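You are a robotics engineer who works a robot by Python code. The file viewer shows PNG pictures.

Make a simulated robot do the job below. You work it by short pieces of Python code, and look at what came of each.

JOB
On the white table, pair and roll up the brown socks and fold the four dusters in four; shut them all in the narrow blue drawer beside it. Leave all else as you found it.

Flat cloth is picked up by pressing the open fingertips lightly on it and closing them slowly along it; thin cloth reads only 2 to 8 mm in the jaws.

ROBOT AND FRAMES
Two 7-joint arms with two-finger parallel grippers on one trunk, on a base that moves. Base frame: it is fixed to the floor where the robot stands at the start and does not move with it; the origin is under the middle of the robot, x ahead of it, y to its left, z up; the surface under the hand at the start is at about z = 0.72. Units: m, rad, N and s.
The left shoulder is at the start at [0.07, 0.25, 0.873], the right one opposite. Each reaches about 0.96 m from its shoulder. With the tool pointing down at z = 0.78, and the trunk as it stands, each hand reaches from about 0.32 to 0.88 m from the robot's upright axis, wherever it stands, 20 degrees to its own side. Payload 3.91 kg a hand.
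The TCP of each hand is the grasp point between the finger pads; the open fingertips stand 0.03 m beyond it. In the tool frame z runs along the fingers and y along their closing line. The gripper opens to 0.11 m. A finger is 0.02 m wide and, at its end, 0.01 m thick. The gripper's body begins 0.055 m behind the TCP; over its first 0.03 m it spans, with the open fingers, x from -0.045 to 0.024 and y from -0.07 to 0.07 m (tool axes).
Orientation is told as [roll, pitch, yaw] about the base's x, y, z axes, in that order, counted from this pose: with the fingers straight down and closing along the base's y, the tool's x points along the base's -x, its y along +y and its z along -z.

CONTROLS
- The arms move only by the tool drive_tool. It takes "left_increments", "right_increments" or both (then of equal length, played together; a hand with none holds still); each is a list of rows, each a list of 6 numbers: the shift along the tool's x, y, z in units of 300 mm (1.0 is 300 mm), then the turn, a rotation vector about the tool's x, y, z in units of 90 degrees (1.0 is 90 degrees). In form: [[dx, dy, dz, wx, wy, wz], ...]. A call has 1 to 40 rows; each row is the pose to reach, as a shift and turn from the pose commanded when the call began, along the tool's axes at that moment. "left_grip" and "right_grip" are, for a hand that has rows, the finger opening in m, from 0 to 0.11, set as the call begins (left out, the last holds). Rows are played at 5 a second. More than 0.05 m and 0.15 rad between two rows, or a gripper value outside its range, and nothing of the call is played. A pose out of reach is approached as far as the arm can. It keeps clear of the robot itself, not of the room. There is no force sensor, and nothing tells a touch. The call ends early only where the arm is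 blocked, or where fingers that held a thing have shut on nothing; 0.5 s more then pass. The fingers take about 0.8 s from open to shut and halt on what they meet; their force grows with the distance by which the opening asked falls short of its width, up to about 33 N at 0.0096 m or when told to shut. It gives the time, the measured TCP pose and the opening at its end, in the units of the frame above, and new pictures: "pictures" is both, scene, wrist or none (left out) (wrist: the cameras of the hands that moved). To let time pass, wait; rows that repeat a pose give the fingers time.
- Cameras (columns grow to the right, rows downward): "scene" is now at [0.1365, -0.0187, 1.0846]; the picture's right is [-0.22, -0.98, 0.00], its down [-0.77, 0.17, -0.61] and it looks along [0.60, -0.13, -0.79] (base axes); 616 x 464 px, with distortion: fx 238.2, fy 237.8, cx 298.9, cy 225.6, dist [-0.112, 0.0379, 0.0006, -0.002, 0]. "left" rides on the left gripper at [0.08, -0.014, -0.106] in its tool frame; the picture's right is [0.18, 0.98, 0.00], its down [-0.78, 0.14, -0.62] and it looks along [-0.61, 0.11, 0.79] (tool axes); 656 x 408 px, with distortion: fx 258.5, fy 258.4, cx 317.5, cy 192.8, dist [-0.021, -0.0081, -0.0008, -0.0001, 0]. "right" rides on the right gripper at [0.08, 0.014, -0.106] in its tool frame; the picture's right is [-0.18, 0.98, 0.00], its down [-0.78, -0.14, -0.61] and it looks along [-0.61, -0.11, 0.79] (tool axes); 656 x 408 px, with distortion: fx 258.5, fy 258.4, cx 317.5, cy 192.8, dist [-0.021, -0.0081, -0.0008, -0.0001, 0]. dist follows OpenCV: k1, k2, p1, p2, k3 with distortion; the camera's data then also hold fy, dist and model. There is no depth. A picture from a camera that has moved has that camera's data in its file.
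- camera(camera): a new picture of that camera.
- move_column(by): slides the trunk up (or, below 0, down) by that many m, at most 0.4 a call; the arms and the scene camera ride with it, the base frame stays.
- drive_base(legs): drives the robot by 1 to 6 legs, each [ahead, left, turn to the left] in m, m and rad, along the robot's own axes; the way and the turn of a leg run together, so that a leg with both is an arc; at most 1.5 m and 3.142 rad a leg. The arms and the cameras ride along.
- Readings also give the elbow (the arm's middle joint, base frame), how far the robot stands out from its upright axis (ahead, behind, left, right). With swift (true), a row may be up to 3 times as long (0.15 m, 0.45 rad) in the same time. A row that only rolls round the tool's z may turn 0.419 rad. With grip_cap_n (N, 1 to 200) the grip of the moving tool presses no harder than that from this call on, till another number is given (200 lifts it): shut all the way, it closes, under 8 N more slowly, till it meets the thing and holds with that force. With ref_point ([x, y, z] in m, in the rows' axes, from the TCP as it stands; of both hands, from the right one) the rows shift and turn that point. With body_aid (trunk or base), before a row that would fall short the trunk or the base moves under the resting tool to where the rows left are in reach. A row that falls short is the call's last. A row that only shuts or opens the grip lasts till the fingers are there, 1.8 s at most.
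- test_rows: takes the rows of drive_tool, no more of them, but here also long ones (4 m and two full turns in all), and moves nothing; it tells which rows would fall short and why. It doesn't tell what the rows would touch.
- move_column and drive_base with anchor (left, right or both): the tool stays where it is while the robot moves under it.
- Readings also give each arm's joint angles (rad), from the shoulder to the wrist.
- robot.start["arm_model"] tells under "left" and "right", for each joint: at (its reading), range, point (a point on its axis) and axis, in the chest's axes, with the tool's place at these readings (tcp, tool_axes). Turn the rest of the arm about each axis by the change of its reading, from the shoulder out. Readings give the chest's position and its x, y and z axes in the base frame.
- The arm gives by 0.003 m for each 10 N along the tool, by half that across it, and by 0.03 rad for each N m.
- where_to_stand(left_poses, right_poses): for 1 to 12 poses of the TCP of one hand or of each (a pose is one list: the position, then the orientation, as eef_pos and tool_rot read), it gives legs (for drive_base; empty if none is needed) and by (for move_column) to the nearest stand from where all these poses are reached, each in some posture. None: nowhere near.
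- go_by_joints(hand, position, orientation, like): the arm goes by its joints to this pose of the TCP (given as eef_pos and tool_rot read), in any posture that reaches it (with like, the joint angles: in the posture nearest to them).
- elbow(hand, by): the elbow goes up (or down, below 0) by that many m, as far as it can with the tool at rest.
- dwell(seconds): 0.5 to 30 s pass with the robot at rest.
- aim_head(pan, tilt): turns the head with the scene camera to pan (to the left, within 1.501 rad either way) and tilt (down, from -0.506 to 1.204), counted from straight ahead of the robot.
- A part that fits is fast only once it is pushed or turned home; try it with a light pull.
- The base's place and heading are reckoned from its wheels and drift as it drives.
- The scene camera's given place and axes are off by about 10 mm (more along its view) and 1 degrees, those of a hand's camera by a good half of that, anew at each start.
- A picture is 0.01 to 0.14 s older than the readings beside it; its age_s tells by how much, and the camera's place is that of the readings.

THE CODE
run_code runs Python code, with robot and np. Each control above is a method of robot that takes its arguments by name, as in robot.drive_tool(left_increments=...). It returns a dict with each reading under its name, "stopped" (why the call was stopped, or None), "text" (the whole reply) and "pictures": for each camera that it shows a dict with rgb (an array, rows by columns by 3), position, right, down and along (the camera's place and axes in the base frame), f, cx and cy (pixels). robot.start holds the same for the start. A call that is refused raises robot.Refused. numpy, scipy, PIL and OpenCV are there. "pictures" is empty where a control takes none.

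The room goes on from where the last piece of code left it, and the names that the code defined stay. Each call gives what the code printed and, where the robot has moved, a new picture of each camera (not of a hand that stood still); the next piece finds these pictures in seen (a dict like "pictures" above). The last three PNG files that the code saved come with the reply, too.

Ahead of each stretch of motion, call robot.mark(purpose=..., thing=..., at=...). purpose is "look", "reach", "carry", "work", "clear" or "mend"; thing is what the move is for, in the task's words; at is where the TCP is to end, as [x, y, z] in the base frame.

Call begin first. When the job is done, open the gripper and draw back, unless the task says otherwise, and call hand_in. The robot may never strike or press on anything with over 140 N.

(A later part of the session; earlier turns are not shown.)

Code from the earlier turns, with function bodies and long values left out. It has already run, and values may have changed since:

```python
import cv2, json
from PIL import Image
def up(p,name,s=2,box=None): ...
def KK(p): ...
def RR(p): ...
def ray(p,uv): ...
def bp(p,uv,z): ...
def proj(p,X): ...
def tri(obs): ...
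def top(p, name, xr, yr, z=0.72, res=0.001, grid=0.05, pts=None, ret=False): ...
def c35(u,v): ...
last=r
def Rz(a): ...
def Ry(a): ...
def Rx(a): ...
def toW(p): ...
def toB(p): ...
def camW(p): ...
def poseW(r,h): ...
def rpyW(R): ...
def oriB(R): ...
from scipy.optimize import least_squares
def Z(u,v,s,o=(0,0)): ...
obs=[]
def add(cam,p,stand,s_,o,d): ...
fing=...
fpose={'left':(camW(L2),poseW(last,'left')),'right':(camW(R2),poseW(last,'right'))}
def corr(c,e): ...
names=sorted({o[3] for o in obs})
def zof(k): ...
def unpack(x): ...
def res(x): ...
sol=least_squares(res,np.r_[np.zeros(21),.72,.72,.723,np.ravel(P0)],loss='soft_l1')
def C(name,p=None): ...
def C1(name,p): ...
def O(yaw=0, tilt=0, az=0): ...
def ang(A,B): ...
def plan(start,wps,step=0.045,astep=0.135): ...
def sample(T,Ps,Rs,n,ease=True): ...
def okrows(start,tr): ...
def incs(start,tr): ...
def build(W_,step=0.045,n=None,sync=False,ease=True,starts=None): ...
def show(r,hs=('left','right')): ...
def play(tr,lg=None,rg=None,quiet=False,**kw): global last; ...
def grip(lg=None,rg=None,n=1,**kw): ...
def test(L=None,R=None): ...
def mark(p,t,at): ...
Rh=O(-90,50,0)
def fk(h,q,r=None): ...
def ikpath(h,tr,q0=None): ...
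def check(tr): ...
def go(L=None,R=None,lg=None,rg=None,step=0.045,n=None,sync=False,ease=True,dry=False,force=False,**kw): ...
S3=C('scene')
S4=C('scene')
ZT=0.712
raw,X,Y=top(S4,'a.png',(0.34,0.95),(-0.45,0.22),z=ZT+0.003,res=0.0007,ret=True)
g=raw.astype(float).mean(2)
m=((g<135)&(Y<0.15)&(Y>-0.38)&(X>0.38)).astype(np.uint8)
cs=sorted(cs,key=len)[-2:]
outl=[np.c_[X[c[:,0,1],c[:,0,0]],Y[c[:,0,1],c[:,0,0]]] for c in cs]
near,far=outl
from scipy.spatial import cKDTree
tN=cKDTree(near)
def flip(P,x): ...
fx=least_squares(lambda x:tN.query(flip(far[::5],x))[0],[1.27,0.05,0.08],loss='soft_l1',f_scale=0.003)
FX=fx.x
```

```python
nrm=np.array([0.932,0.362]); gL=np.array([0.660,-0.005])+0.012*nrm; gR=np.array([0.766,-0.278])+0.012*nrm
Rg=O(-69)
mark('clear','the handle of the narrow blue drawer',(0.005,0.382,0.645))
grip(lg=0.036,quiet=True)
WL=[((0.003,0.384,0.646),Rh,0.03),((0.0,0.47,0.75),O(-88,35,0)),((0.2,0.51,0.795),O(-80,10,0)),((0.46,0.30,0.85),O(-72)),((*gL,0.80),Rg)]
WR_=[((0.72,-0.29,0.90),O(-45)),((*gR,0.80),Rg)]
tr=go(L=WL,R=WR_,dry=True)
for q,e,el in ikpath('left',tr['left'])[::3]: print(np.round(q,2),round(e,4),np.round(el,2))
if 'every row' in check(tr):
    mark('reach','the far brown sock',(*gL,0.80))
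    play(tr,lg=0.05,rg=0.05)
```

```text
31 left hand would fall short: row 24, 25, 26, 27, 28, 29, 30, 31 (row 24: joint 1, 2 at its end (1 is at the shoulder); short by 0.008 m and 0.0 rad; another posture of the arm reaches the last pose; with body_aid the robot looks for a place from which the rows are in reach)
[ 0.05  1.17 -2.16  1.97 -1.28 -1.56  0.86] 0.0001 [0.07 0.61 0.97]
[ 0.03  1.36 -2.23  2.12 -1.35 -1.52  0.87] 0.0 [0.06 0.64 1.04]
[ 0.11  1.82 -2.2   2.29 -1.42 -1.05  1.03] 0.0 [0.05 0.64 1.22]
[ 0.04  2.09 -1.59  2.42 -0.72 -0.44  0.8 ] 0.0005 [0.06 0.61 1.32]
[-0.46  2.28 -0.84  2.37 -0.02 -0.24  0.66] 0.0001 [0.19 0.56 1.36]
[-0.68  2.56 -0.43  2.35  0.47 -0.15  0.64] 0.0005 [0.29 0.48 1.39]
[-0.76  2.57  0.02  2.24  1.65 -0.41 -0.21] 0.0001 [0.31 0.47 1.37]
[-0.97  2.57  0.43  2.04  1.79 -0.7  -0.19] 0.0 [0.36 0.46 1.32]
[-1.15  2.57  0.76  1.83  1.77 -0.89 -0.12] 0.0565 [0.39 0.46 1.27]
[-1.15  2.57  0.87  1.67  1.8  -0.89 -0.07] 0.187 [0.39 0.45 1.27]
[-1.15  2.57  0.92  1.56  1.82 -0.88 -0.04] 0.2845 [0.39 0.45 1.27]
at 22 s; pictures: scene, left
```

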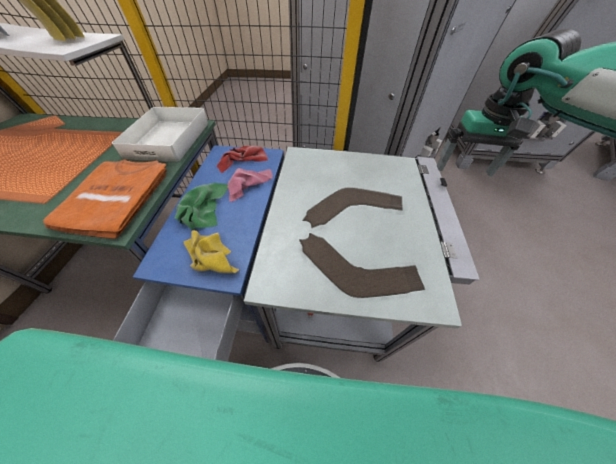

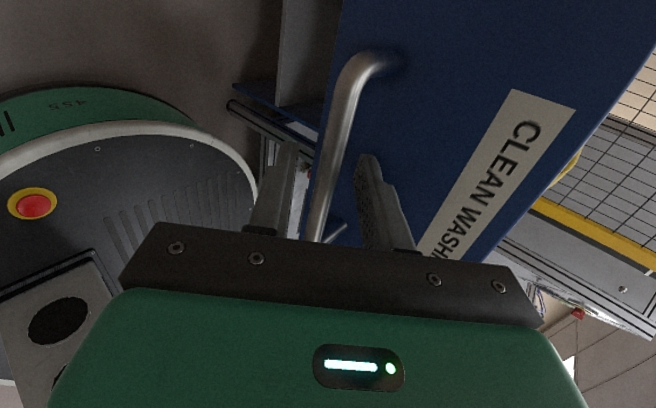

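```python
cands=[[((0.003,0.384,0.646),Rh,0.03),((0.015,0.39,0.745),O(-90,55,0)),((0.2,0.39,0.76),O(-90,45,0)),((0.42,0.33,0.81),O(-80,20,0)),((0.58,0.12,0.83),O(-72)),((*gL,0.80),Rg)],
[((0.003,0.384,0.646),Rh,0.03),((0.015,0.42,0.745),O(-90,60,0)),((0.2,0.44,0.76),O(-90,60,0)),((0.45,0.36,0.81),O(-80,35,0)),((0.58,0.12,0.83),O(-72,10,0)),((*gL,0.80),Rg)],
[((0.003,0.384,0.646),Rh,0.03),((0.015,0.36,0.745),O(-90,60,0)),((0.2,0.33,0.755),O(-90,60,0)),((0.45,0.24,0.79),O(-80,35,0)),((0.58,0.10,0.82),O(-72,10,0)),((*gL,0.80),Rg)]]
for WL in cands:
    tr=go(L=WL,R=WR_,dry=True)
    for q,e,el in ikpath('left',tr['left'])[::4]: print(np.round(q,2),round(e,4),np.round(el,2))
```

```text
27 left hand would fall short: row 11, 12, 13, 14, 15, 16, 17, 18, 19, 20, 21, 22, 23, 24, 25, 26, 27 (row 11: joint 4 at its end (1 is at the shoulder); short by 0.025 m and 0.052 rad; another posture of the arm reaches the last pose; with body_aid the robot looks for a place from which the rows are in reach)
[ 0.05  1.17 -2.16  1.97 -1.28 -1.56  0.86] 0.0001 [0.07 0.61 0.97]
[-0.02  1.37 -2.24  2.2  -1.53 -1.71  0.78] 0.0 [0.06 0.64 1.05]
[ 0.31  1.65 -2.03  2.47 -1.12 -1.15  0.63] 0.0004 [0.06 0.65 1.15]
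[ 0.64  1.6  -1.53  2.51  0.17 -0.94 -0.01] 0.0034 [0.08 0.65 1.14]
[ 0.93  1.19 -1.3   2.26  0.93 -1.33 -0.27] 0.0 [0.21 0.61 1.05]
[ 1.08  0.69 -1.28  1.88  1.14 -1.62 -0.17] 0.0 [0.36 0.49 1.  ]
[ 1.16  0.28 -1.3   1.36  1.16 -1.62 -0.21] 0.0 [0.43 0.34 0.99]
29 every row is in reach
[ 0.05  1.17 -2.16  1.97 -1.28 -1.56  0.86] 0.0001 [0.07 0.61 0.97]
[-0.03  1.38 -2.23  2.12 -1.57 -1.74  0.86] 0.0 [0.06 0.64 1.05]
[ 0.23  1.63 -2.08  2.28 -1.44 -1.36  0.89] 0.0 [0.06 0.65 1.15]
[ 0.5   1.71 -1.69  2.42 -0.69 -0.84  0.56] 0.0002 [0.05 0.65 1.17]
[ 0.74  1.43 -1.32  2.34  0.45 -0.97 -0.14] 0.0001 [0.13 0.64 1.09]
[ 0.95  0.96 -1.26  2.13  0.83 -1.43 -0.18] 0.0 [0.27 0.56 1.  ]
[ 1.08  0.49 -1.25  1.71  1.03 -1.63 -0.14] 0.0 [0.39 0.42 0.98]
[ 1.15  0.14 -1.26  1.15  1.09 -1.61 -0.27] 0.0005 [0.44 0.29 0.98]
26 left hand would fall short: row 12, 13, 14, 15 (row 12: joint 4 at its end (1 is at the shoulder); short by 0.008 m and 0.017 rad; another posture of the arm reaches the last pose; with body_aid the robot looks for a place from which the rows are in reach)
[ 0.05  1.17 -2.16  1.97 -1.28 -1.56  0.86] 0.0001 [0.07 0.61 0.97]
[-0.07  1.27 -2.21  2.19 -1.57 -1.8   0.7 ] 0.0 [0.05 0.63 1.01]
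[ 0.25  1.37 -2.12  2.4  -1.32 -1.53  0.58] 0.0001 [0.08 0.64 1.05]
[ 0.63  1.33 -1.83  2.51 -0.51 -1.27  0.31] 0.0047 [0.13 0.63 1.05]
[ 0.98  1.05 -1.59  2.34  0.38 -1.3   0.08] 0.0001 [0.25 0.59 1.02]
[ 1.17  0.63 -1.45  1.89  1.   -1.49 -0.02] 0.0 [0.38 0.47 1.01]
[ 1.23  0.2  -1.41  1.22  1.21 -1.53 -0.21] 0.0 [0.44 0.31 1.01]
at 22 s; pictures: scene
```

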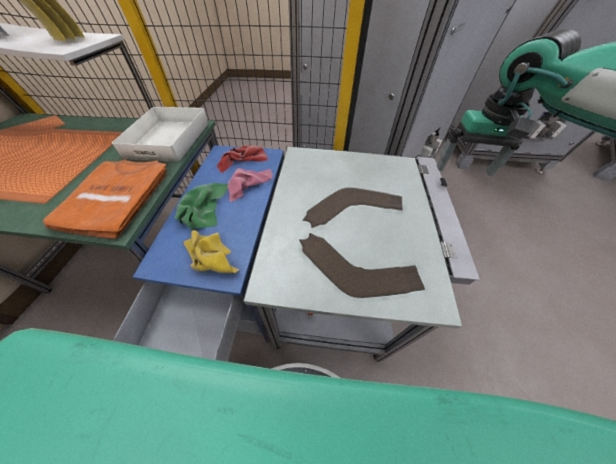

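```python
WL=[((0.003,0.384,0.646),Rh,0.03),((0.012,0.44,0.765),O(-90,62,0)),((0.2,0.47,0.78),O(-90,62,0)),((0.47,0.37,0.83),O(-80,35,0)),((0.59,0.12,0.835),O(-72,10,0)),((*gL,0.80),Rg)]
mark('reach','the far brown sock',(*gL,0.80))
r=go(L=WL,R=WR_,lg=0.05,rg=0.05)
```

```text
left p [ 0.6697 -0.0015  0.8014] err [-1.5 -0.8  1.4] [-0.004 -0.001  0.   ] w 0.0496 q [1.033, 0.108, -1.052, 1.194, 0.899, -1.728, -0.321] elb [0.42 0.27 0.95]
right p [ 0.7767 -0.2729  0.8015] err [-0.5  0.7  1.5] [ 0.005 -0.001  0.005] w 0.0503 q [1.424, 0.443, -1.721, 0.871, -1.536, 1.316, -1.508] elb [ 0.44 -0.41  1.09]
t 29.5 stopped None chest z 1.1421
at 30 s; pictures: scene, right, left
```

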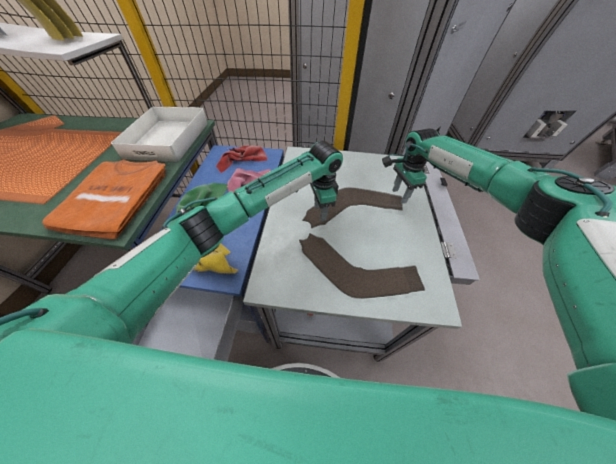

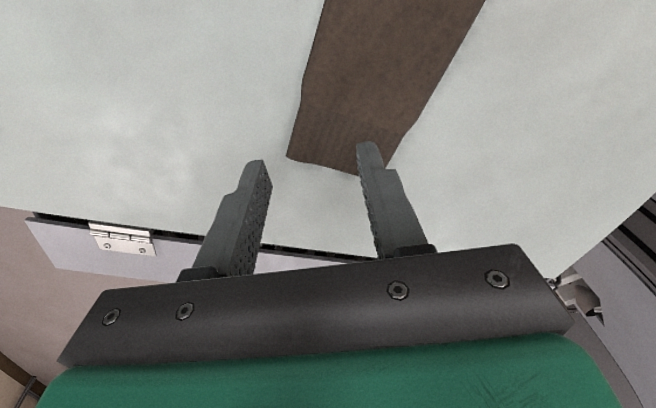

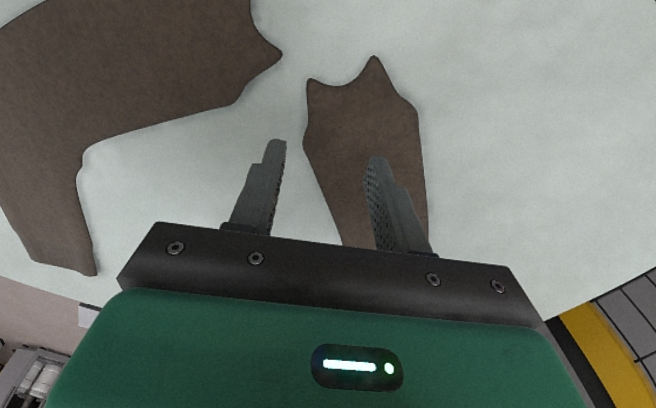

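```python
L5=seen['left'];R5=seen['right'];S5=seen['scene']; last5=last
up(L5,'a.png',3.5,(0,0,460,290)); up(R5,'b.png',4,(200,40,520,260)); up(S5,'c.png',7,(280,130,450,250))
```

```text
at 30 s; pictures: a.png, b.png, c.png
```

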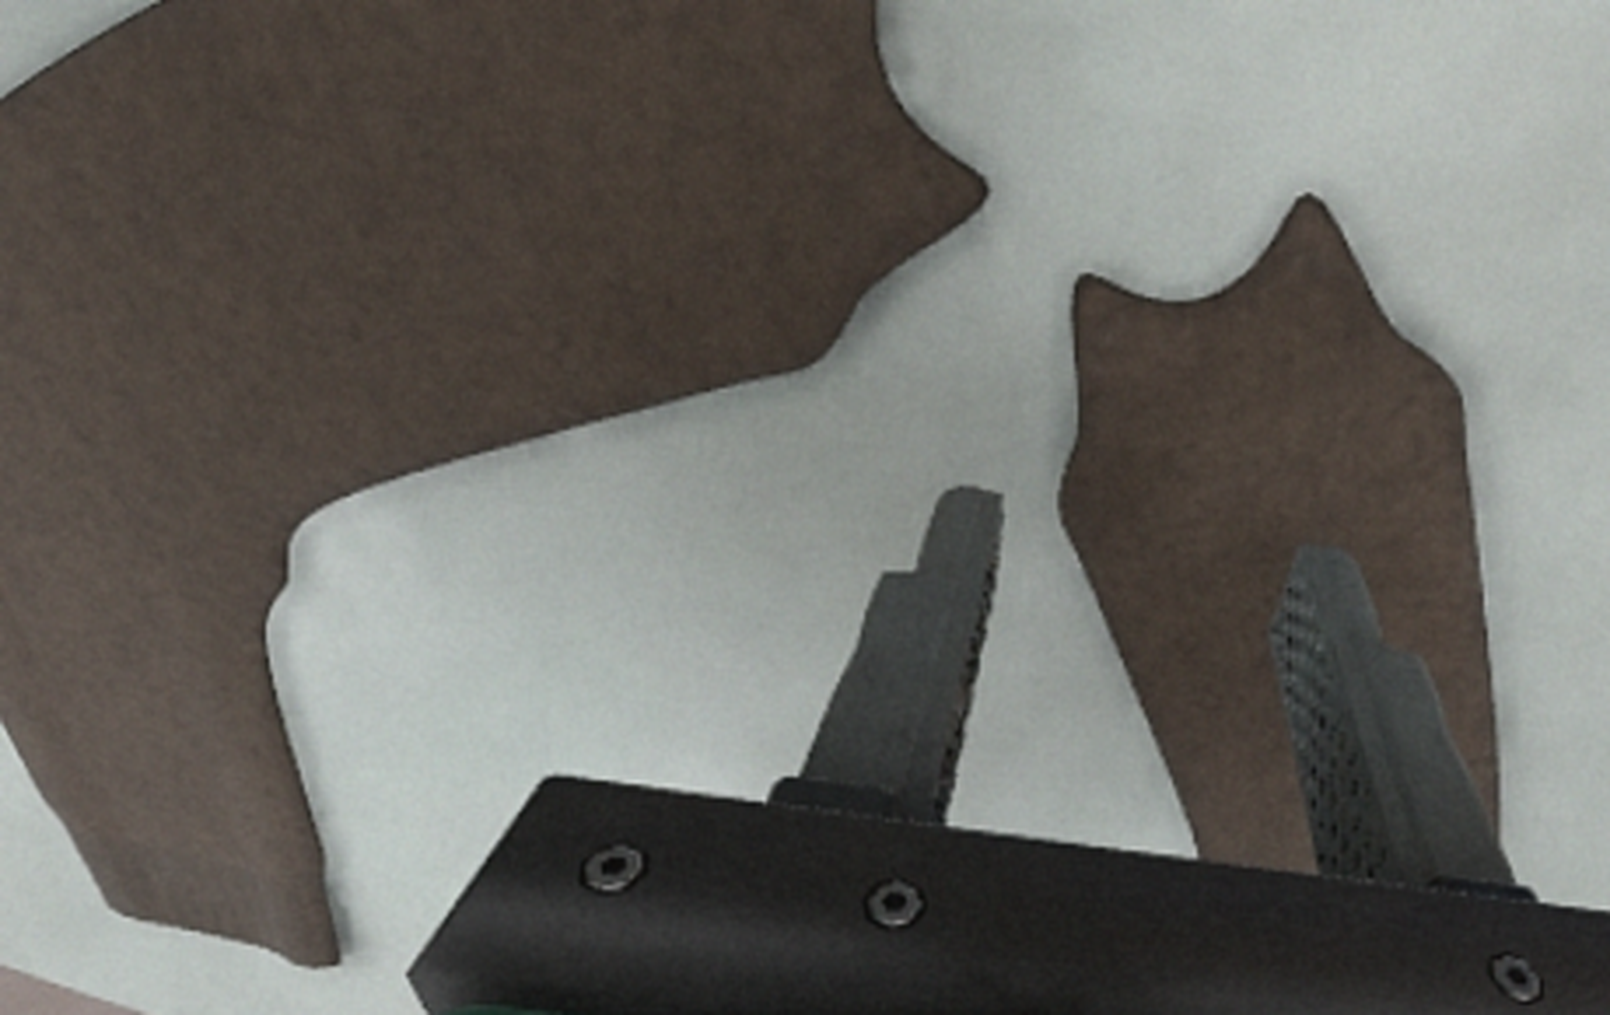

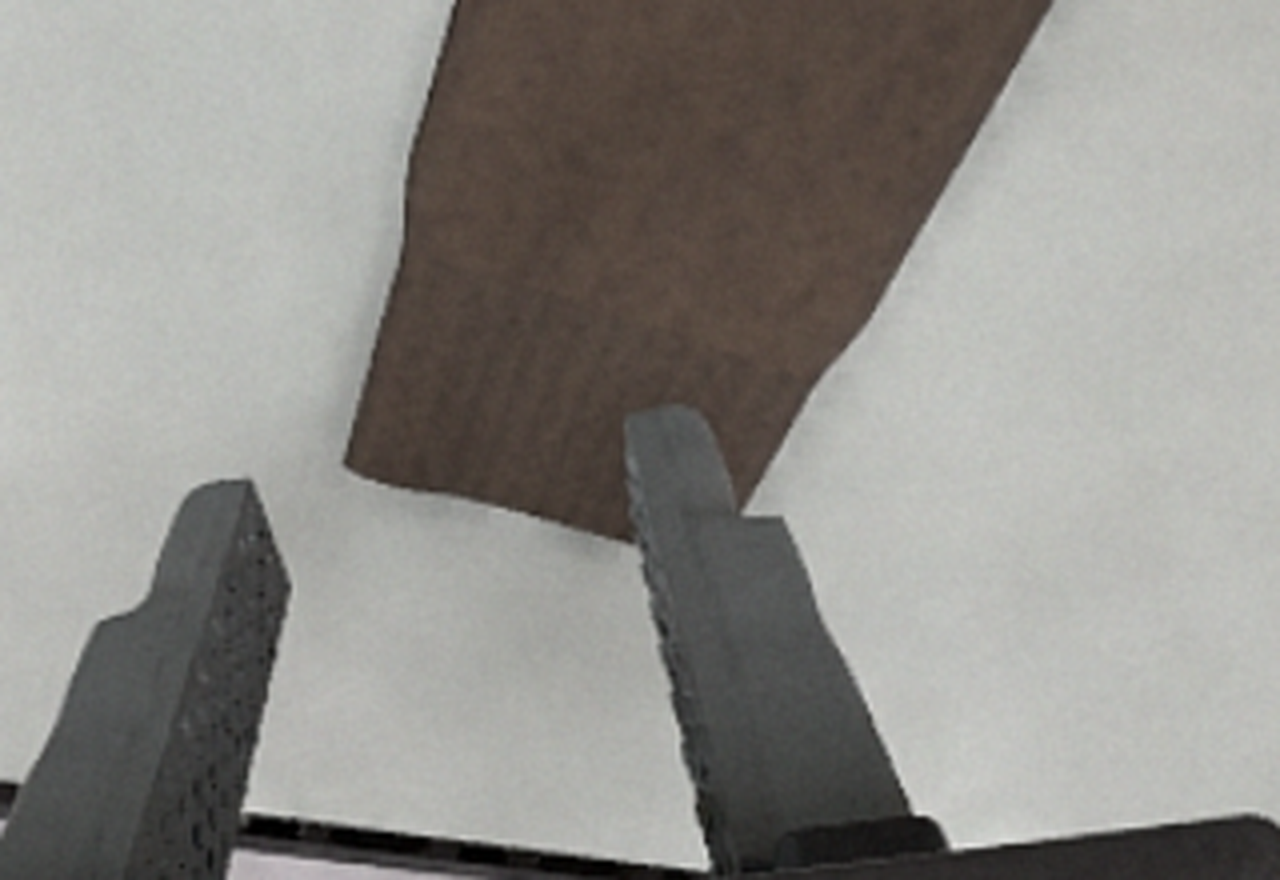

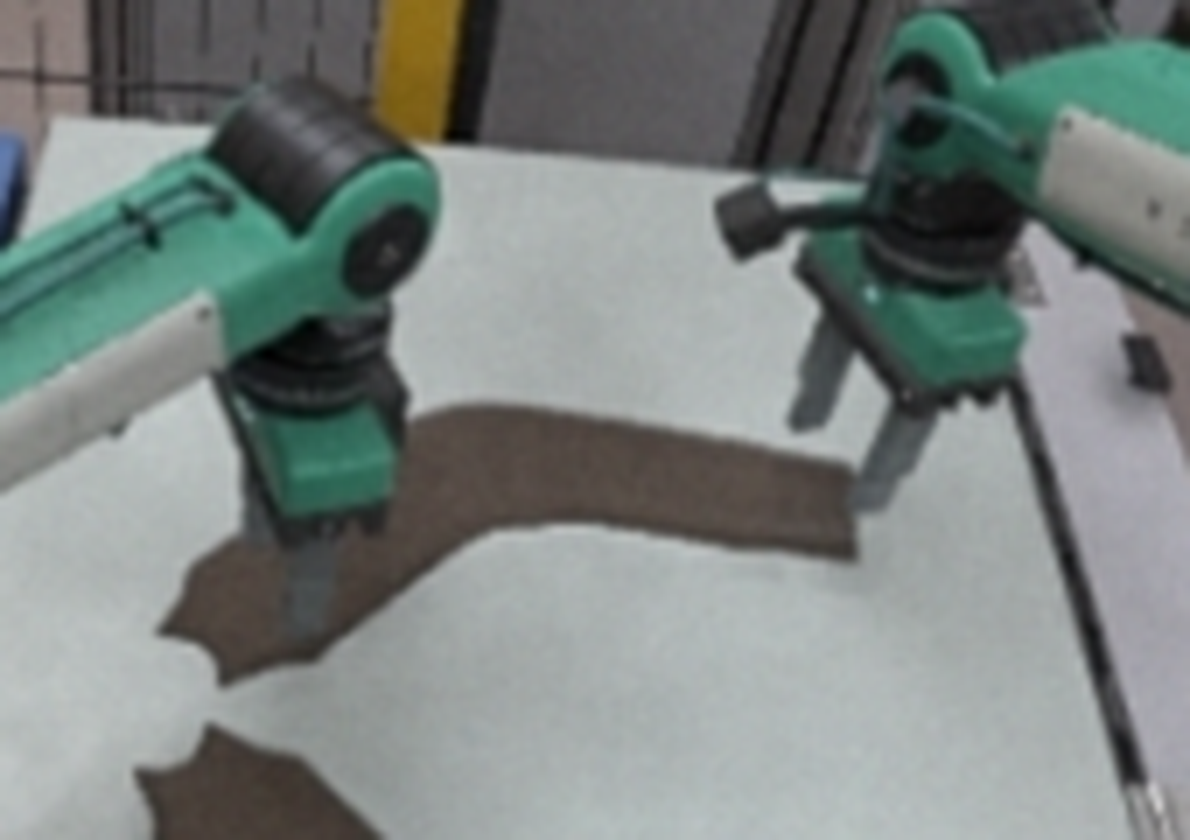

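```python
add('left',L5,2,3.5,(0,0),dict(nti=(990,190),fti=(1080,272),fto=(1308,192),nci=(338,966),nco=(112,912)))
add('right',R5,2,4,(200,40),dict(fci=(343,463)))
obs+= [('left',camW(L3raw),2,'hl',np.array((303,26.))) ] if 'L3raw' in globals() else []
F2=[(h,fpose[h][0],fpose[h][1],xy,uv) for h in fing for xy,uv in fing[h]]
for xy,uv in [((.009,-.0248),Z(1003,493,3.5)),((.009,.0248),Z(1298,547,3.5)),((-.009,.0248),Z(1268,630,3.5))]: F2.append(('left',camW(L5),poseW(last5,'left'),xy,uv))
for xy,uv in [((.009,-.025),Z(249,479,4,(200,40))),((-.009,-.025),Z(292,585,4,(200,40))),((.009,.025),Z(624,413,4,(200,40)))]: F2.append(('right',camW(R5),poseW(last5,'right'),xy,uv))
pics=sorted({id(o[1]['rgb']) for o in obs if o[0]!='scene'})
def res2(x):
    E_,dr_,zz_,P=unpack(x[:-3*len(pics)]); dp=x[-3*len(pics):].reshape(-1,3); out=[]
    for cam,c,st,k,uv in obs:
        X=P[names.index(k)]
        if st==1: X=Rz(dr_[2])@X+np.array([dr_[0],dr_[1],0])
        if cam!='scene': X=X-dp[pics.index(id(c['rgb']))]
        out+=list((proj(corr(c,E_[cam]),X)-uv)/1.0)
    for h,c,(p,R),xy,uv in F2: out+=list((proj(corr(c,E_[h]),p+R@np.array([*xy,0.03]))-uv)/1.5)
    for i,k in enumerate(names):
        if zof(k): out.append((P[i,2]-zz_[zof(k)])/0.0015)
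    out+=list(E_['scene']/np.array([.006,.006,.01,.012,.012,.012]))
    for h in fing: out+=list(E_[h]/np.array([.004,.004,.006,.007,.007,.007]))
    out+=list(dr_/0.02); out.append((zz_['S']-zz_['T']-0.003)/0.002); out+=list(dp.ravel()/0.0025)
    return np.array(out)
sol2=least_squares(res2,np.r_[sol.x,np.zeros(3*len(pics))],loss='soft_l1')
E,dr,zz,P=unpack(sol2.x[:-3*len(pics)]); dp=sol2.x[-3*len(pics):].reshape(-1,3); print(E,dr,zz, np.sqrt(np.mean(sol2.fun**2)))
for nm in ('L1','R1','L2','R2','L5','R5'): print(nm,dp[pics.index(id(globals()[nm]['rgb']))])
LM=dict(zip(names,P))
for k in names: print(k,LM[k])
print(sol2.fun[2*len(obs):2*len(obs)+28])
top(C('left',L5),'a.png',(0.5,0.85),(-0.15,0.15),z=zz['S'],res=0.0005,pts=[gL,gL+0.025*nrm,gL-0.025*nrm])
top(C('right',R5),'b.png',(0.68,0.9),(-0.4,-0.15),z=zz['S'],res=0.0005,pts=[gR,gR+0.025*nrm,gR-0.025*nrm])
```

```text
{'scene': array([ 0.    , -0.0015, -0.003 ,  0.0029, -0.0037,  0.0009]), 'left': array([-0.0043, -0.001 ,  0.0014,  0.0022, -0.0058, -0.0051]), 'right': array([ 0.0036, -0.0042,  0.0111,  0.0023, -0.0029,  0.0012])} [ 0.0006 -0.0095 -0.0057] {'T': np.float64(0.7117272660099344), 'C': np.float64(0.7130214928648425), 'S': np.float64(0.7163999929683669)} 0.4793319925840887
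L1 [ 0.0013 -0.0006  0.0011]
R1 [-0.0009 -0.0006  0.0009]
L2 [ 0.0008 -0.0001 -0.001 ]
R2 [-0.0009 -0.0003  0.0002]
L5 [-0.0016  0.0062 -0.0061]
R5 [ 0.0011  0.0006 -0.0004]
cBL [1.0954 0.5473 0.7131]
cBR [1.0965 0.2034 0.713 ]
cFL [0.3849 0.5569 0.7134]
cFR [0.3807 0.209  0.7126]
fci [ 0.7614 -0.2992  0.7171]
fco [ 0.8357 -0.3093  0.7169]
fti [0.64   0.0287 0.716 ]
fto [0.6683 0.0625 0.7164]
g1 [0.6156 0.3583 0.7135]
nci [ 0.5291 -0.3077  0.7174]
nco [ 0.4539 -0.3233  0.7162]
nti [0.6188 0.0324 0.7159]
nto [0.5866 0.0632 0.7163]
p1 [0.7294 0.347  0.7176]
tBL [1.1225 0.1841 0.7117]
tBR [ 1.1195 -0.4183  0.7117]
tFL [0.3623 0.1932 0.7116]
tFR [ 0.3571 -0.409   0.7111]
y1 [0.5135 0.2748 0.7164]
y2 [0.5275 0.4432 0.7238]
[ 0.1804  0.2965 -0.1648 -0.2354  0.3153  0.422   0.4063 -0.048   0.3425 -0.6616  0.0198 -0.614   0.1566 -0.1601 -0.219   0.7153 -0.009   0.3497
 -0.2586 -0.5974 -0.2757  0.0066  0.9454  0.1331 -0.0278 -0.3262 -1.2904  1.2938]
at 30 s; pictures: a.png, b.png
```

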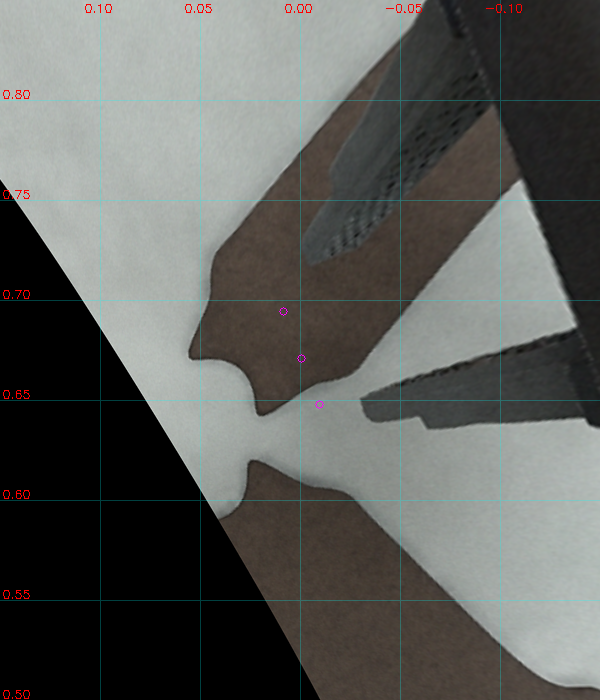

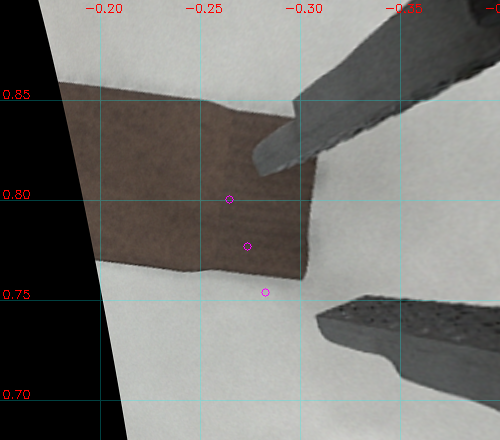

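```python
gLc=np.array([0.673,-0.012]); gRc=np.array([0.775,-0.275])
mark('reach','the far brown sock',(*gLc,0.748))
go(L=[((*gLc,0.765),Rg),((*gLc,0.751),Rg,0.008)],R=[((*gRc,0.762),Rg),((*gRc,0.747),Rg,0.008)],step=0.02)
```

```text
left p [ 0.672  -0.0128  0.7553] err [-1.  -0.8  4.3] [-0.003 -0.006  0.   ] w 0.0496 q [0.997, 0.068, -1.079, 1.098, 0.857, -1.637, -0.351] elb [0.41 0.26 0.93]
right p [ 0.7742 -0.2741  0.7486] err [-0.8  0.9  1.6] [ 0.005 -0.001  0.005] w 0.0503 q [1.347, 0.403, -1.724, 0.785, -1.546, 1.25, -1.548] elb [ 0.44 -0.39  1.06]
t 31.0 stopped None chest z 1.1423
at 31 s; pictures: scene, right, left
```

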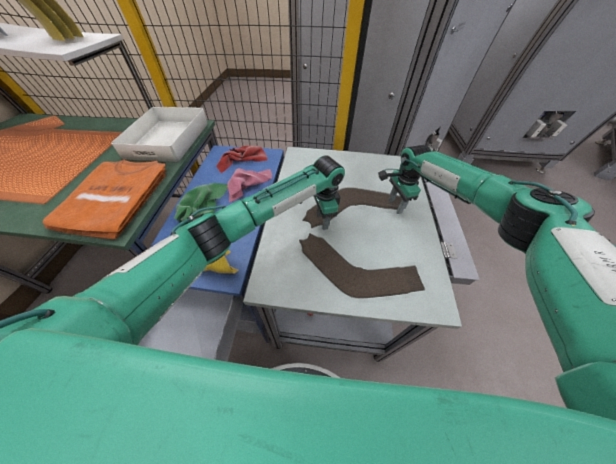

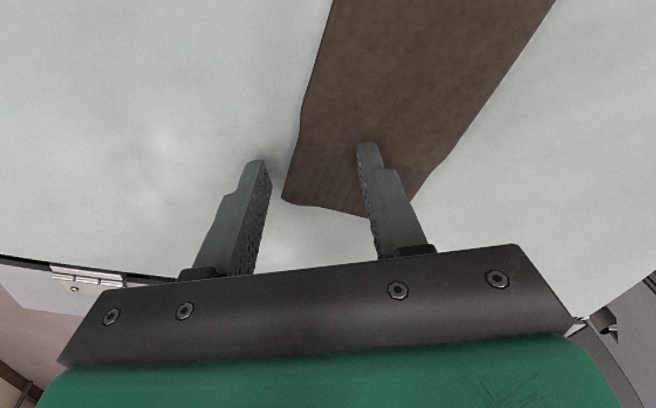

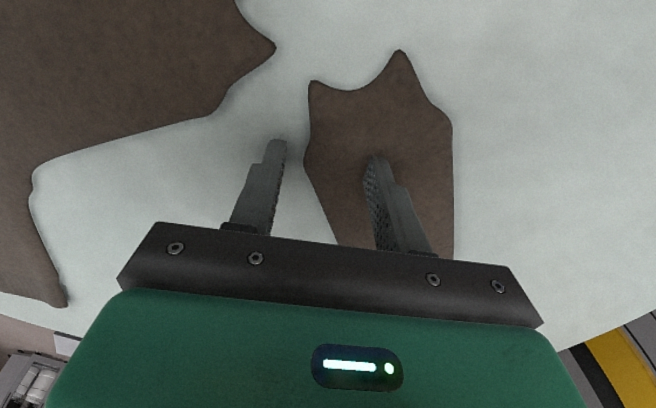

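```python
L6=seen['left'];R6=seen['right']; last6=last
up(L6,'a.png',5,(200,30,470,250)); up(R6,'b.png',5,(200,80,470,260))
print(tri([(C('right',R5),Z(343,463,4,(200,40))),(C('right',R6),(280.5,198))]))
print(tri([(C('left',L5),Z(1308,192,3.5)),(C('left',L6),(399,49))]))
print(tri([(C('left',L5),Z(338,966,3.5)),(C('left',L6),(66,307))]))
```

```text
(array([ 0.7603, -0.2972,  0.7221]), [array([-0.1, -0. ]), array([0., 0.])])
(array([0.6705, 0.0558, 0.7205]), [array([0. , 0.5]), array([-0. , -0.6])])
(array([ 0.5324, -0.3069,  0.7273]), [array([-0., -0.]), array([0., 0.])])
at 31 s; pictures: a.png, b.png
```

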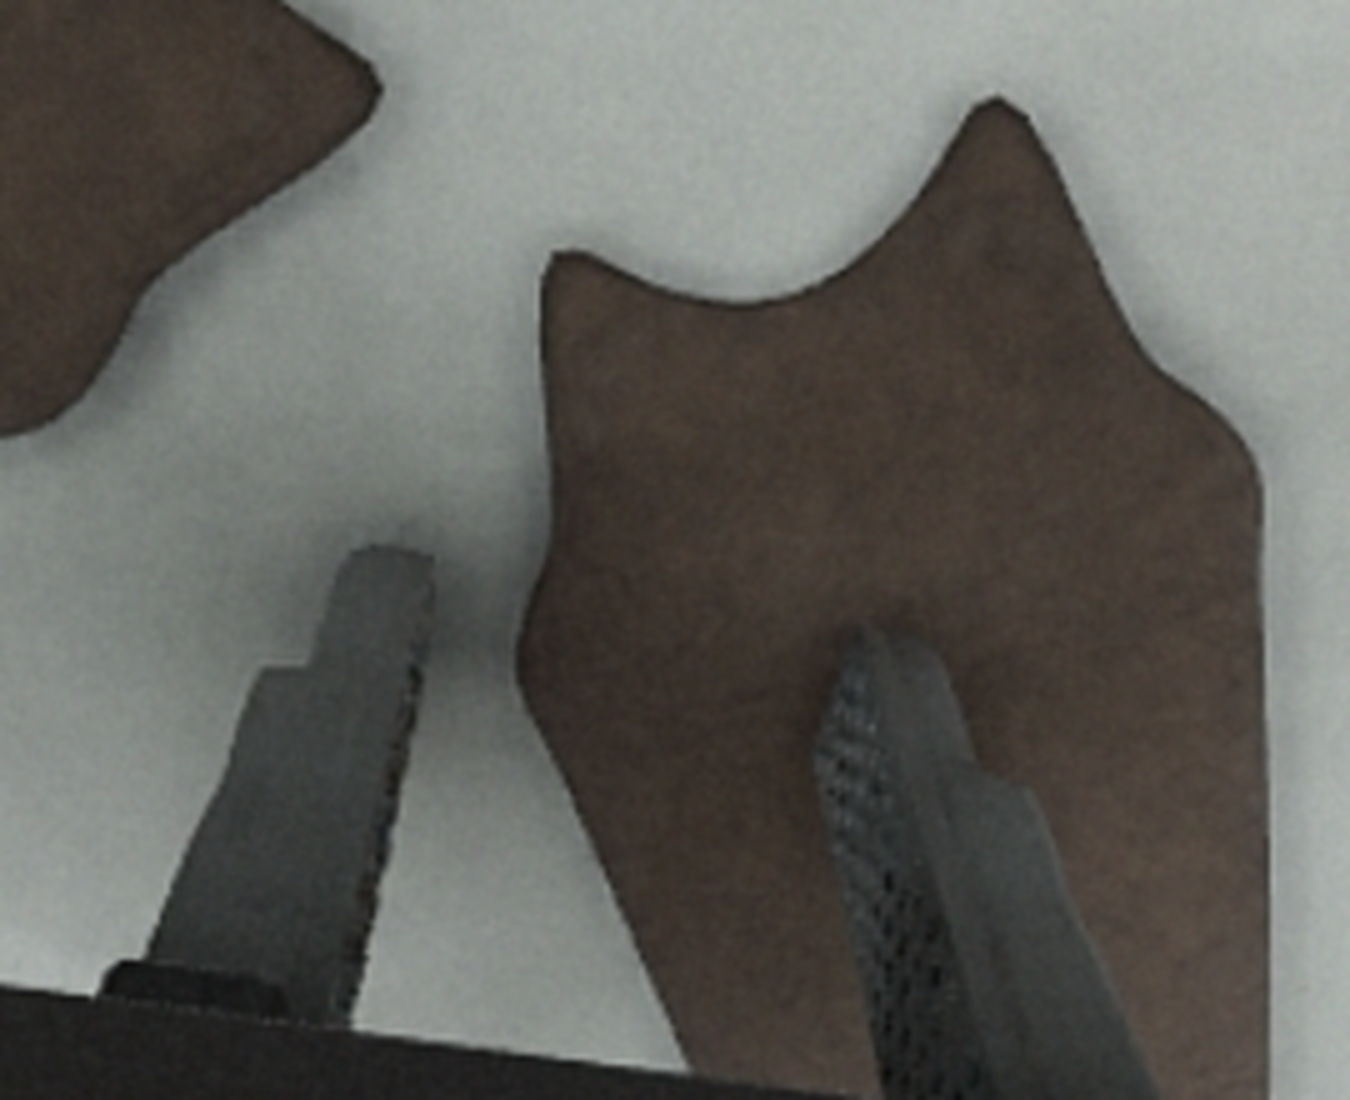

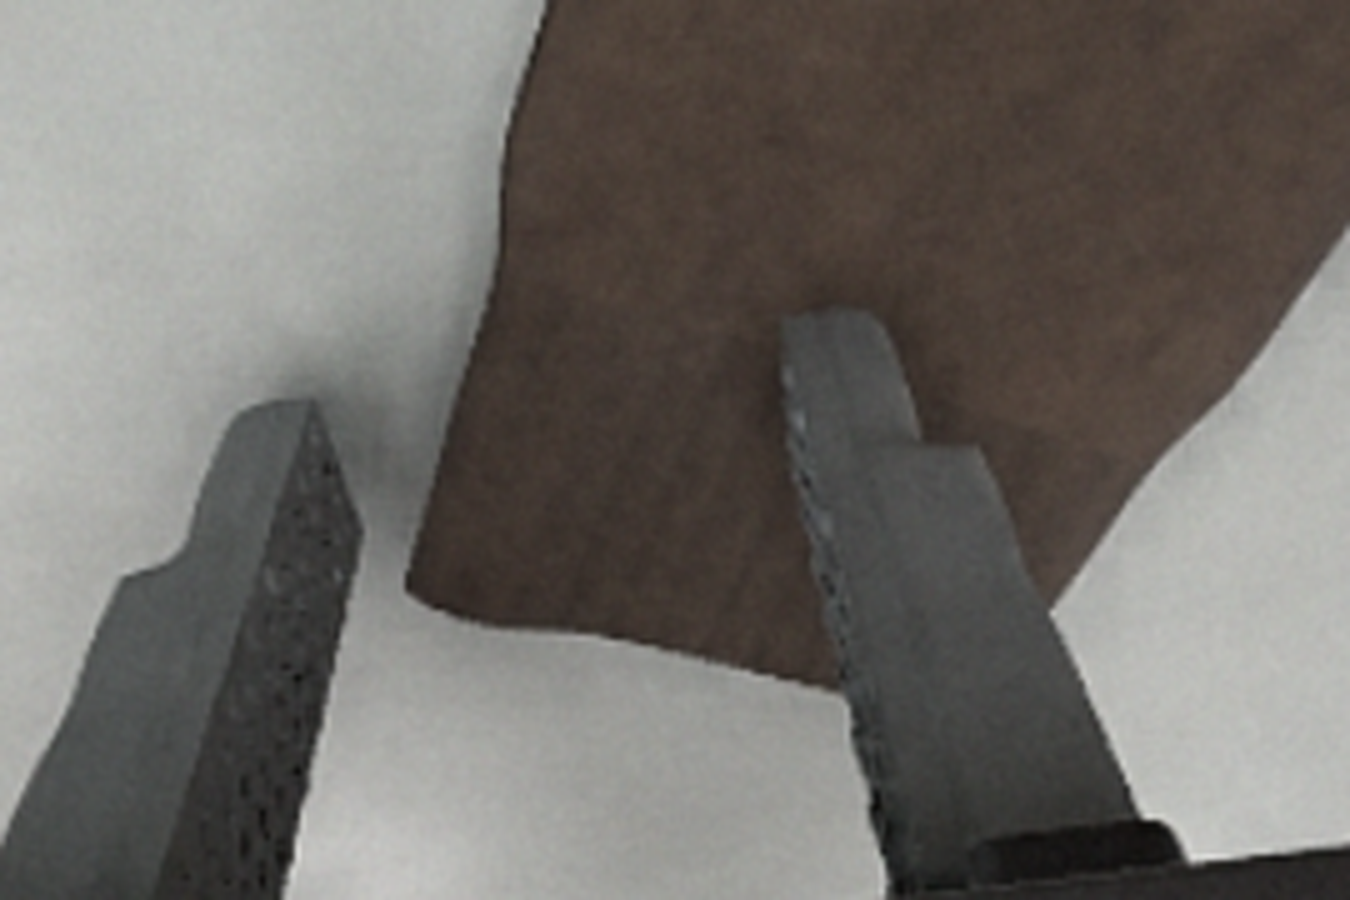

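```python
go(L=[((*gLc,0.752),Rg)],R=[((*gRc,0.7435),Rg)],n=1)
r=grip(lg=0.0,rg=0.0,grip_cap_n=25)
```

```text
left p [ 0.672  -0.0128  0.7554] err [-1.  -0.8  3.4] [-0.003 -0.006  0.   ] w 0.0496 q [0.997, 0.068, -1.079, 1.098, 0.857, -1.639, -0.351] elb [0.41 0.26 0.93]
right p [ 0.7748 -0.2744  0.7461] err [-0.2  0.6  2.6] [ 0.005 -0.001  0.005] w 0.0503 q [1.344, 0.4, -1.724, 0.778, -1.546, 1.244, -1.553] elb [ 0.44 -0.39  1.06]
t 31.4 stopped None chest z 1.1422
left p [ 0.672  -0.0126  0.7556] err [-1.  -0.6  3.6] [-0.002 -0.001 -0.004] w 0.0033 q [0.998, 0.066, -1.079, 1.093, 0.86, -1.642, -0.356] elb [0.41 0.26 0.93]
right p [ 0.7745 -0.2745  0.7463] err [-0.5  0.5  2.8] [ 0.002 -0.002 -0.002] w 0.0033 q [1.344, 0.401, -1.724, 0.778, -1.548, 1.246, -1.543] elb [ 0.44 -0.39  1.06]
t 33.3 stopped None chest z 1.1422
at 33 s; pictures: scene, right, left
```

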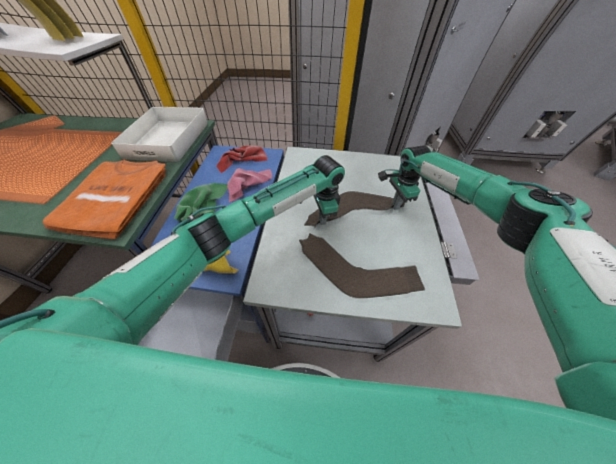

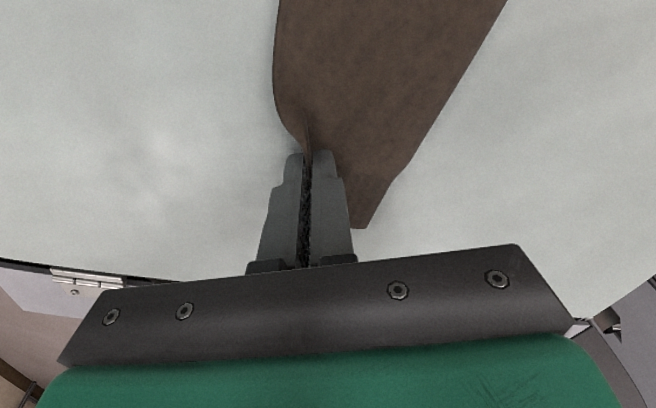

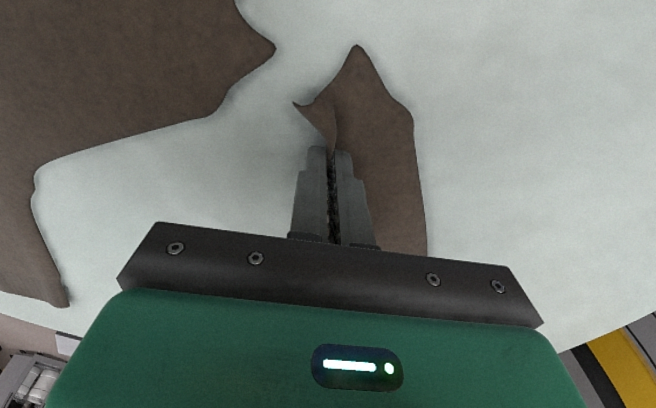

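```python
eL=gLc+np.array([-0.0016,0.006]); eR=gRc.copy()      # true grip places
tL=flip(eL,FX); tR=flip(eR,FX); ch=tL-tR; ch/=np.linalg.norm(ch); n2=np.array([ch[1],-ch[0]]); print(tL,tR,n2)
yaw2=np.degrees(np.arctan2(n2[1],n2[0])); Rg2=O(-90+yaw2)
print('depth of heel from chord',((tL-near)@n2).max())
offL=np.array([0.0016,-0.006])
aL=tL+offL-0.15*n2; aR=tR-0.15*n2
mark('carry','the far brown sock, onto the near one',(*aL,0.95))
go(L=[((*gLc,0.79),Rg,0.02),((*(0.8*gLc+0.2*aL),0.92),O(-69+0.2*(yaw2-21))),((*aL,0.95),Rg2)],
   R=[((*gRc,0.782),Rg,0.02),((*(0.8*gRc+0.2*aR),0.912),O(-69+0.2*(yaw2-21))),((*aR,0.942),Rg2)],sync=True,step=0.03)
```

```text
[ 0.5913 -0.0058] [ 0.5128 -0.2832] [ 0.9622 -0.2722]
depth of heel from chord 0.14934024699492002
left p [0.4469 0.0284 0.9516] err [-1.6 -0.6  1.6] [-0.001  0.003 -0.002] w 0.0033 q [1.403, 0.424, -1.384, 2.059, 1.491, -1.744, -0.234] elb [0.44 0.39 1.08]
right p [ 0.367  -0.2421  0.9437] err [-1.5  0.3  1.7] [-0.001 -0.005  0.002] w 0.0033 q [1.716, 1.096, -1.745, 2.475, -1.573, 1.491, 0.079] elb [ 0.27 -0.6   1.16]
t 37.5 stopped None chest z 1.1393
at 38 s; pictures: scene, right, left
```

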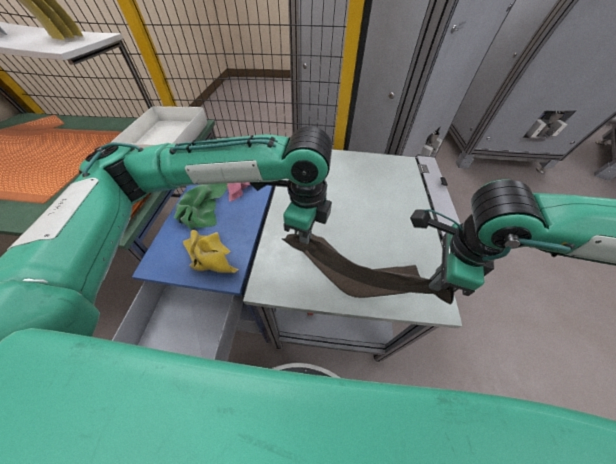

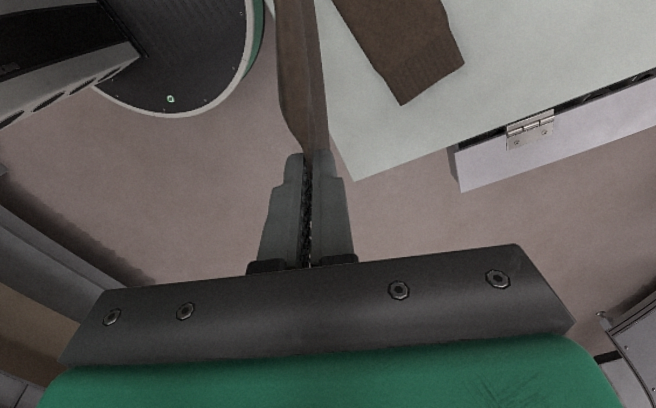

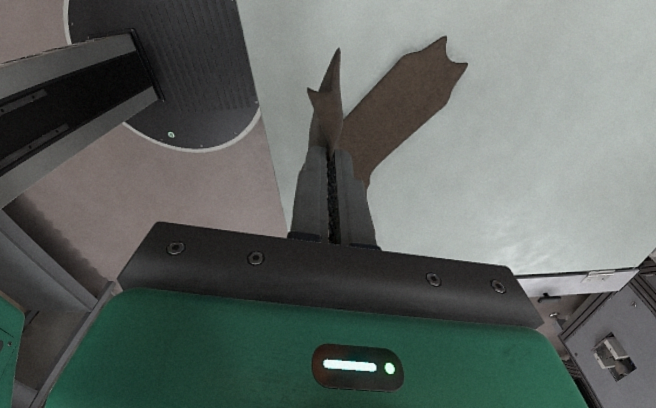

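```python
def plane(p,name,o,u,v,ur,vr,res=0.0007,grid=0.05,pts=None):
    o,u,v=map(np.array,(o,u,v)); us=np.arange(ur[0],ur[1],res); vs=np.arange(vr[1],vr[0],-res)
    V,U=np.meshgrid(vs,us,indexing='ij'); uv=proj(p,o+U.reshape(-1,1)*u+V.reshape(-1,1)*v).astype(np.float32)
    im=cv2.remap(p['rgb'],uv[:,0].reshape(U.shape),uv[:,1].reshape(U.shape),cv2.INTER_CUBIC); ov=im.copy()
    for a in np.arange(np.ceil(vr[0]/grid)*grid,vr[1],grid):
        r=int(round((vr[1]-a)/res)); cv2.line(ov,(0,r),(im.shape[1],r),(0,255,255),1); cv2.putText(im,'%.2f'%a,(2,r-2),0,0.4,(255,0,0),1)
    for a in np.arange(np.ceil(ur[0]/grid)*grid,ur[1],grid):
        c=int(round((a-ur[0])/res)); cv2.line(ov,(c,0),(c,im.shape[0]),(0,255,255),1); cv2.putText(im,'%.2f'%a,(c-16,12),0,0.4,(255,0,0),1)
    im=cv2.addWeighted(ov,0.25,im,0.75,0)
    if pts is not None:
        for q in pts: cv2.circle(im,(int((q[0]-ur[0])/res),int((vr[1]-q[1])/res)),3,(255,0,255),1)
    Image.fromarray(im).save(name)
S=C('scene'); 
exp_=np.c_[-(near[::25]-tL)@ch, 0.917-((tL-near[::25])@n2)]
plane(S,'a.png',(*(aL-offL),0),(*-ch,0),(0,0,1),(-0.12,0.4),(0.7,1.0),res=0.0005,pts=exp_)
up(S,'b.png',6,(270,200,480,320)); up(seen['left'],'c.png',4,(230,10,490,220))
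```

```text
at 38 s; pictures: a.png, b.png, c.png
```

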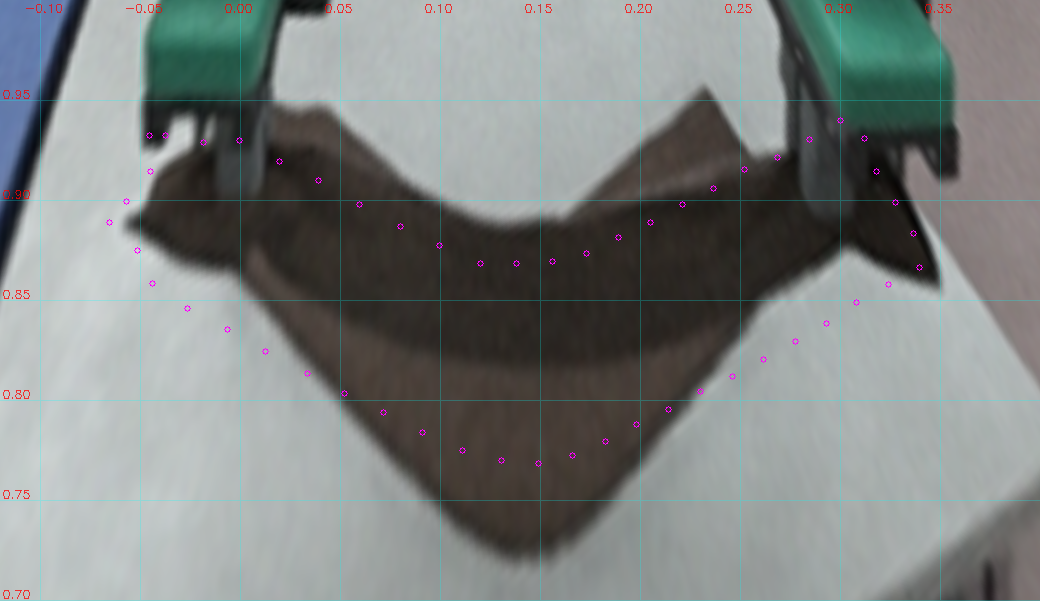

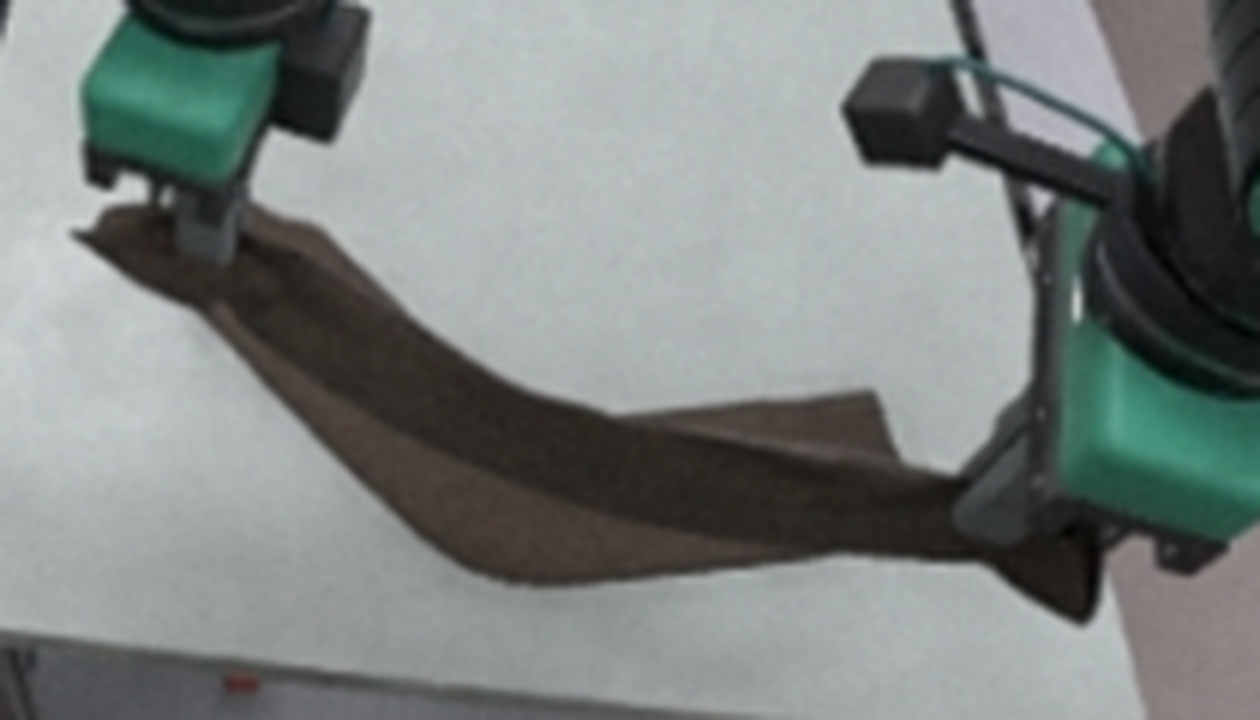

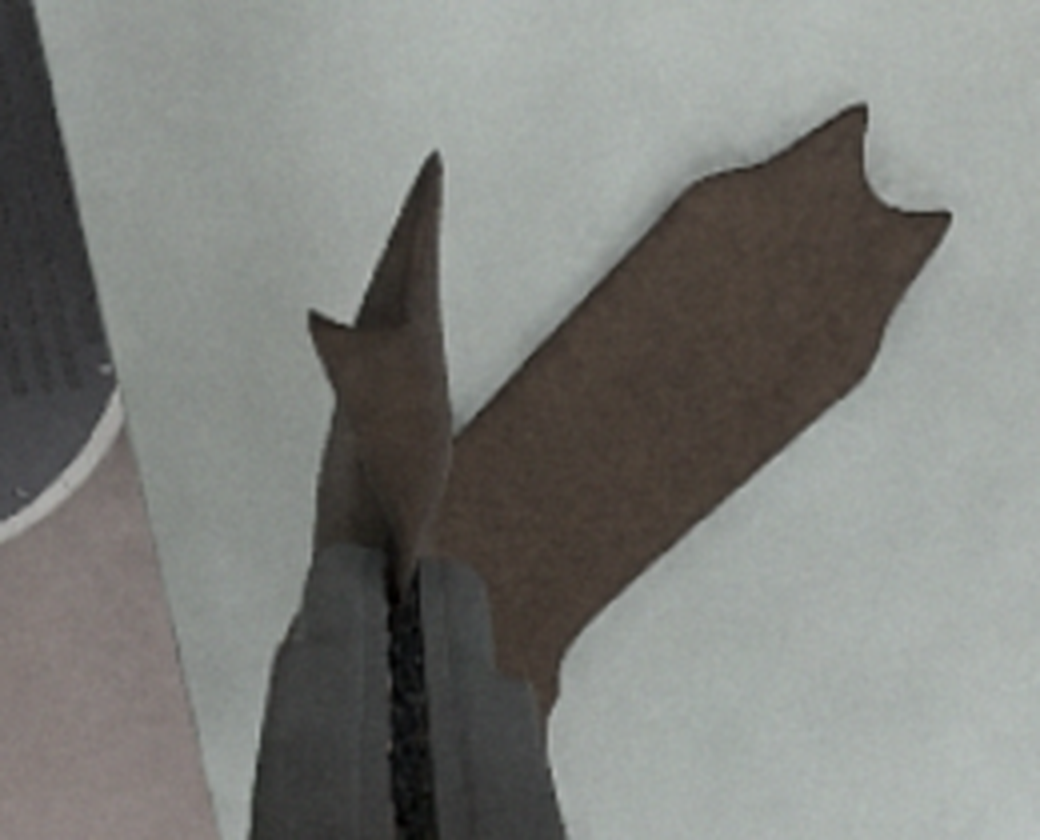

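```python
zT={'left':0.7535,'right':0.7445}
def tipPose(h,xy,hh,R):
    # pose with the middle of the fingertips at xy, hh above the table
    return np.array([xy[0],xy[1],zT[h]-0.03+hh])-0.03*R[:,2]
def lay(s_,hh,t):
    R=O(-90+yaw2,t,180+yaw2)
    return (tipPose('left',tL+offL+s_*n2,hh,R),R),(tipPose('right',tR+s_*n2,hh,R),R)
W_=[lay(-0.155,0.135,0),lay(-0.13,0.10,5),lay(-0.085,0.06,12),lay(-0.048,0.028,18)]
mark('carry','the far brown sock, onto the near one',W_[-1][0][0])
go(L=[w[0] for w in W_],R=[w[1] for w in W_],sync=True,step=0.016)
S=C('scene'); top(S,'a.png',(0.34,0.75),(-0.45,0.22),z=0.719,res=0.0006,pts=near[::25])
```

```text
left p [ 0.5544 -0.0013  0.7811] err [-1.3  0.   1.1] [-0.003 -0.002 -0.002] w 0.0033 q [1.22, 0.215, -1.524, 1.368, 1.478, -1.669, -0.688] elb [0.44 0.31 1.01]
right p [ 0.4744 -0.2719  0.7727] err [-1.2  0.7  1.7] [ 0.004 -0.001 -0.002] w 0.0033 q [1.415, 0.934, -1.871, 1.861, -1.485, 1.3, -0.408] elb [ 0.32 -0.56  1.1 ]
t 41.3 stopped None chest z 1.141
at 41 s; pictures: scene, right, left, a.png
```

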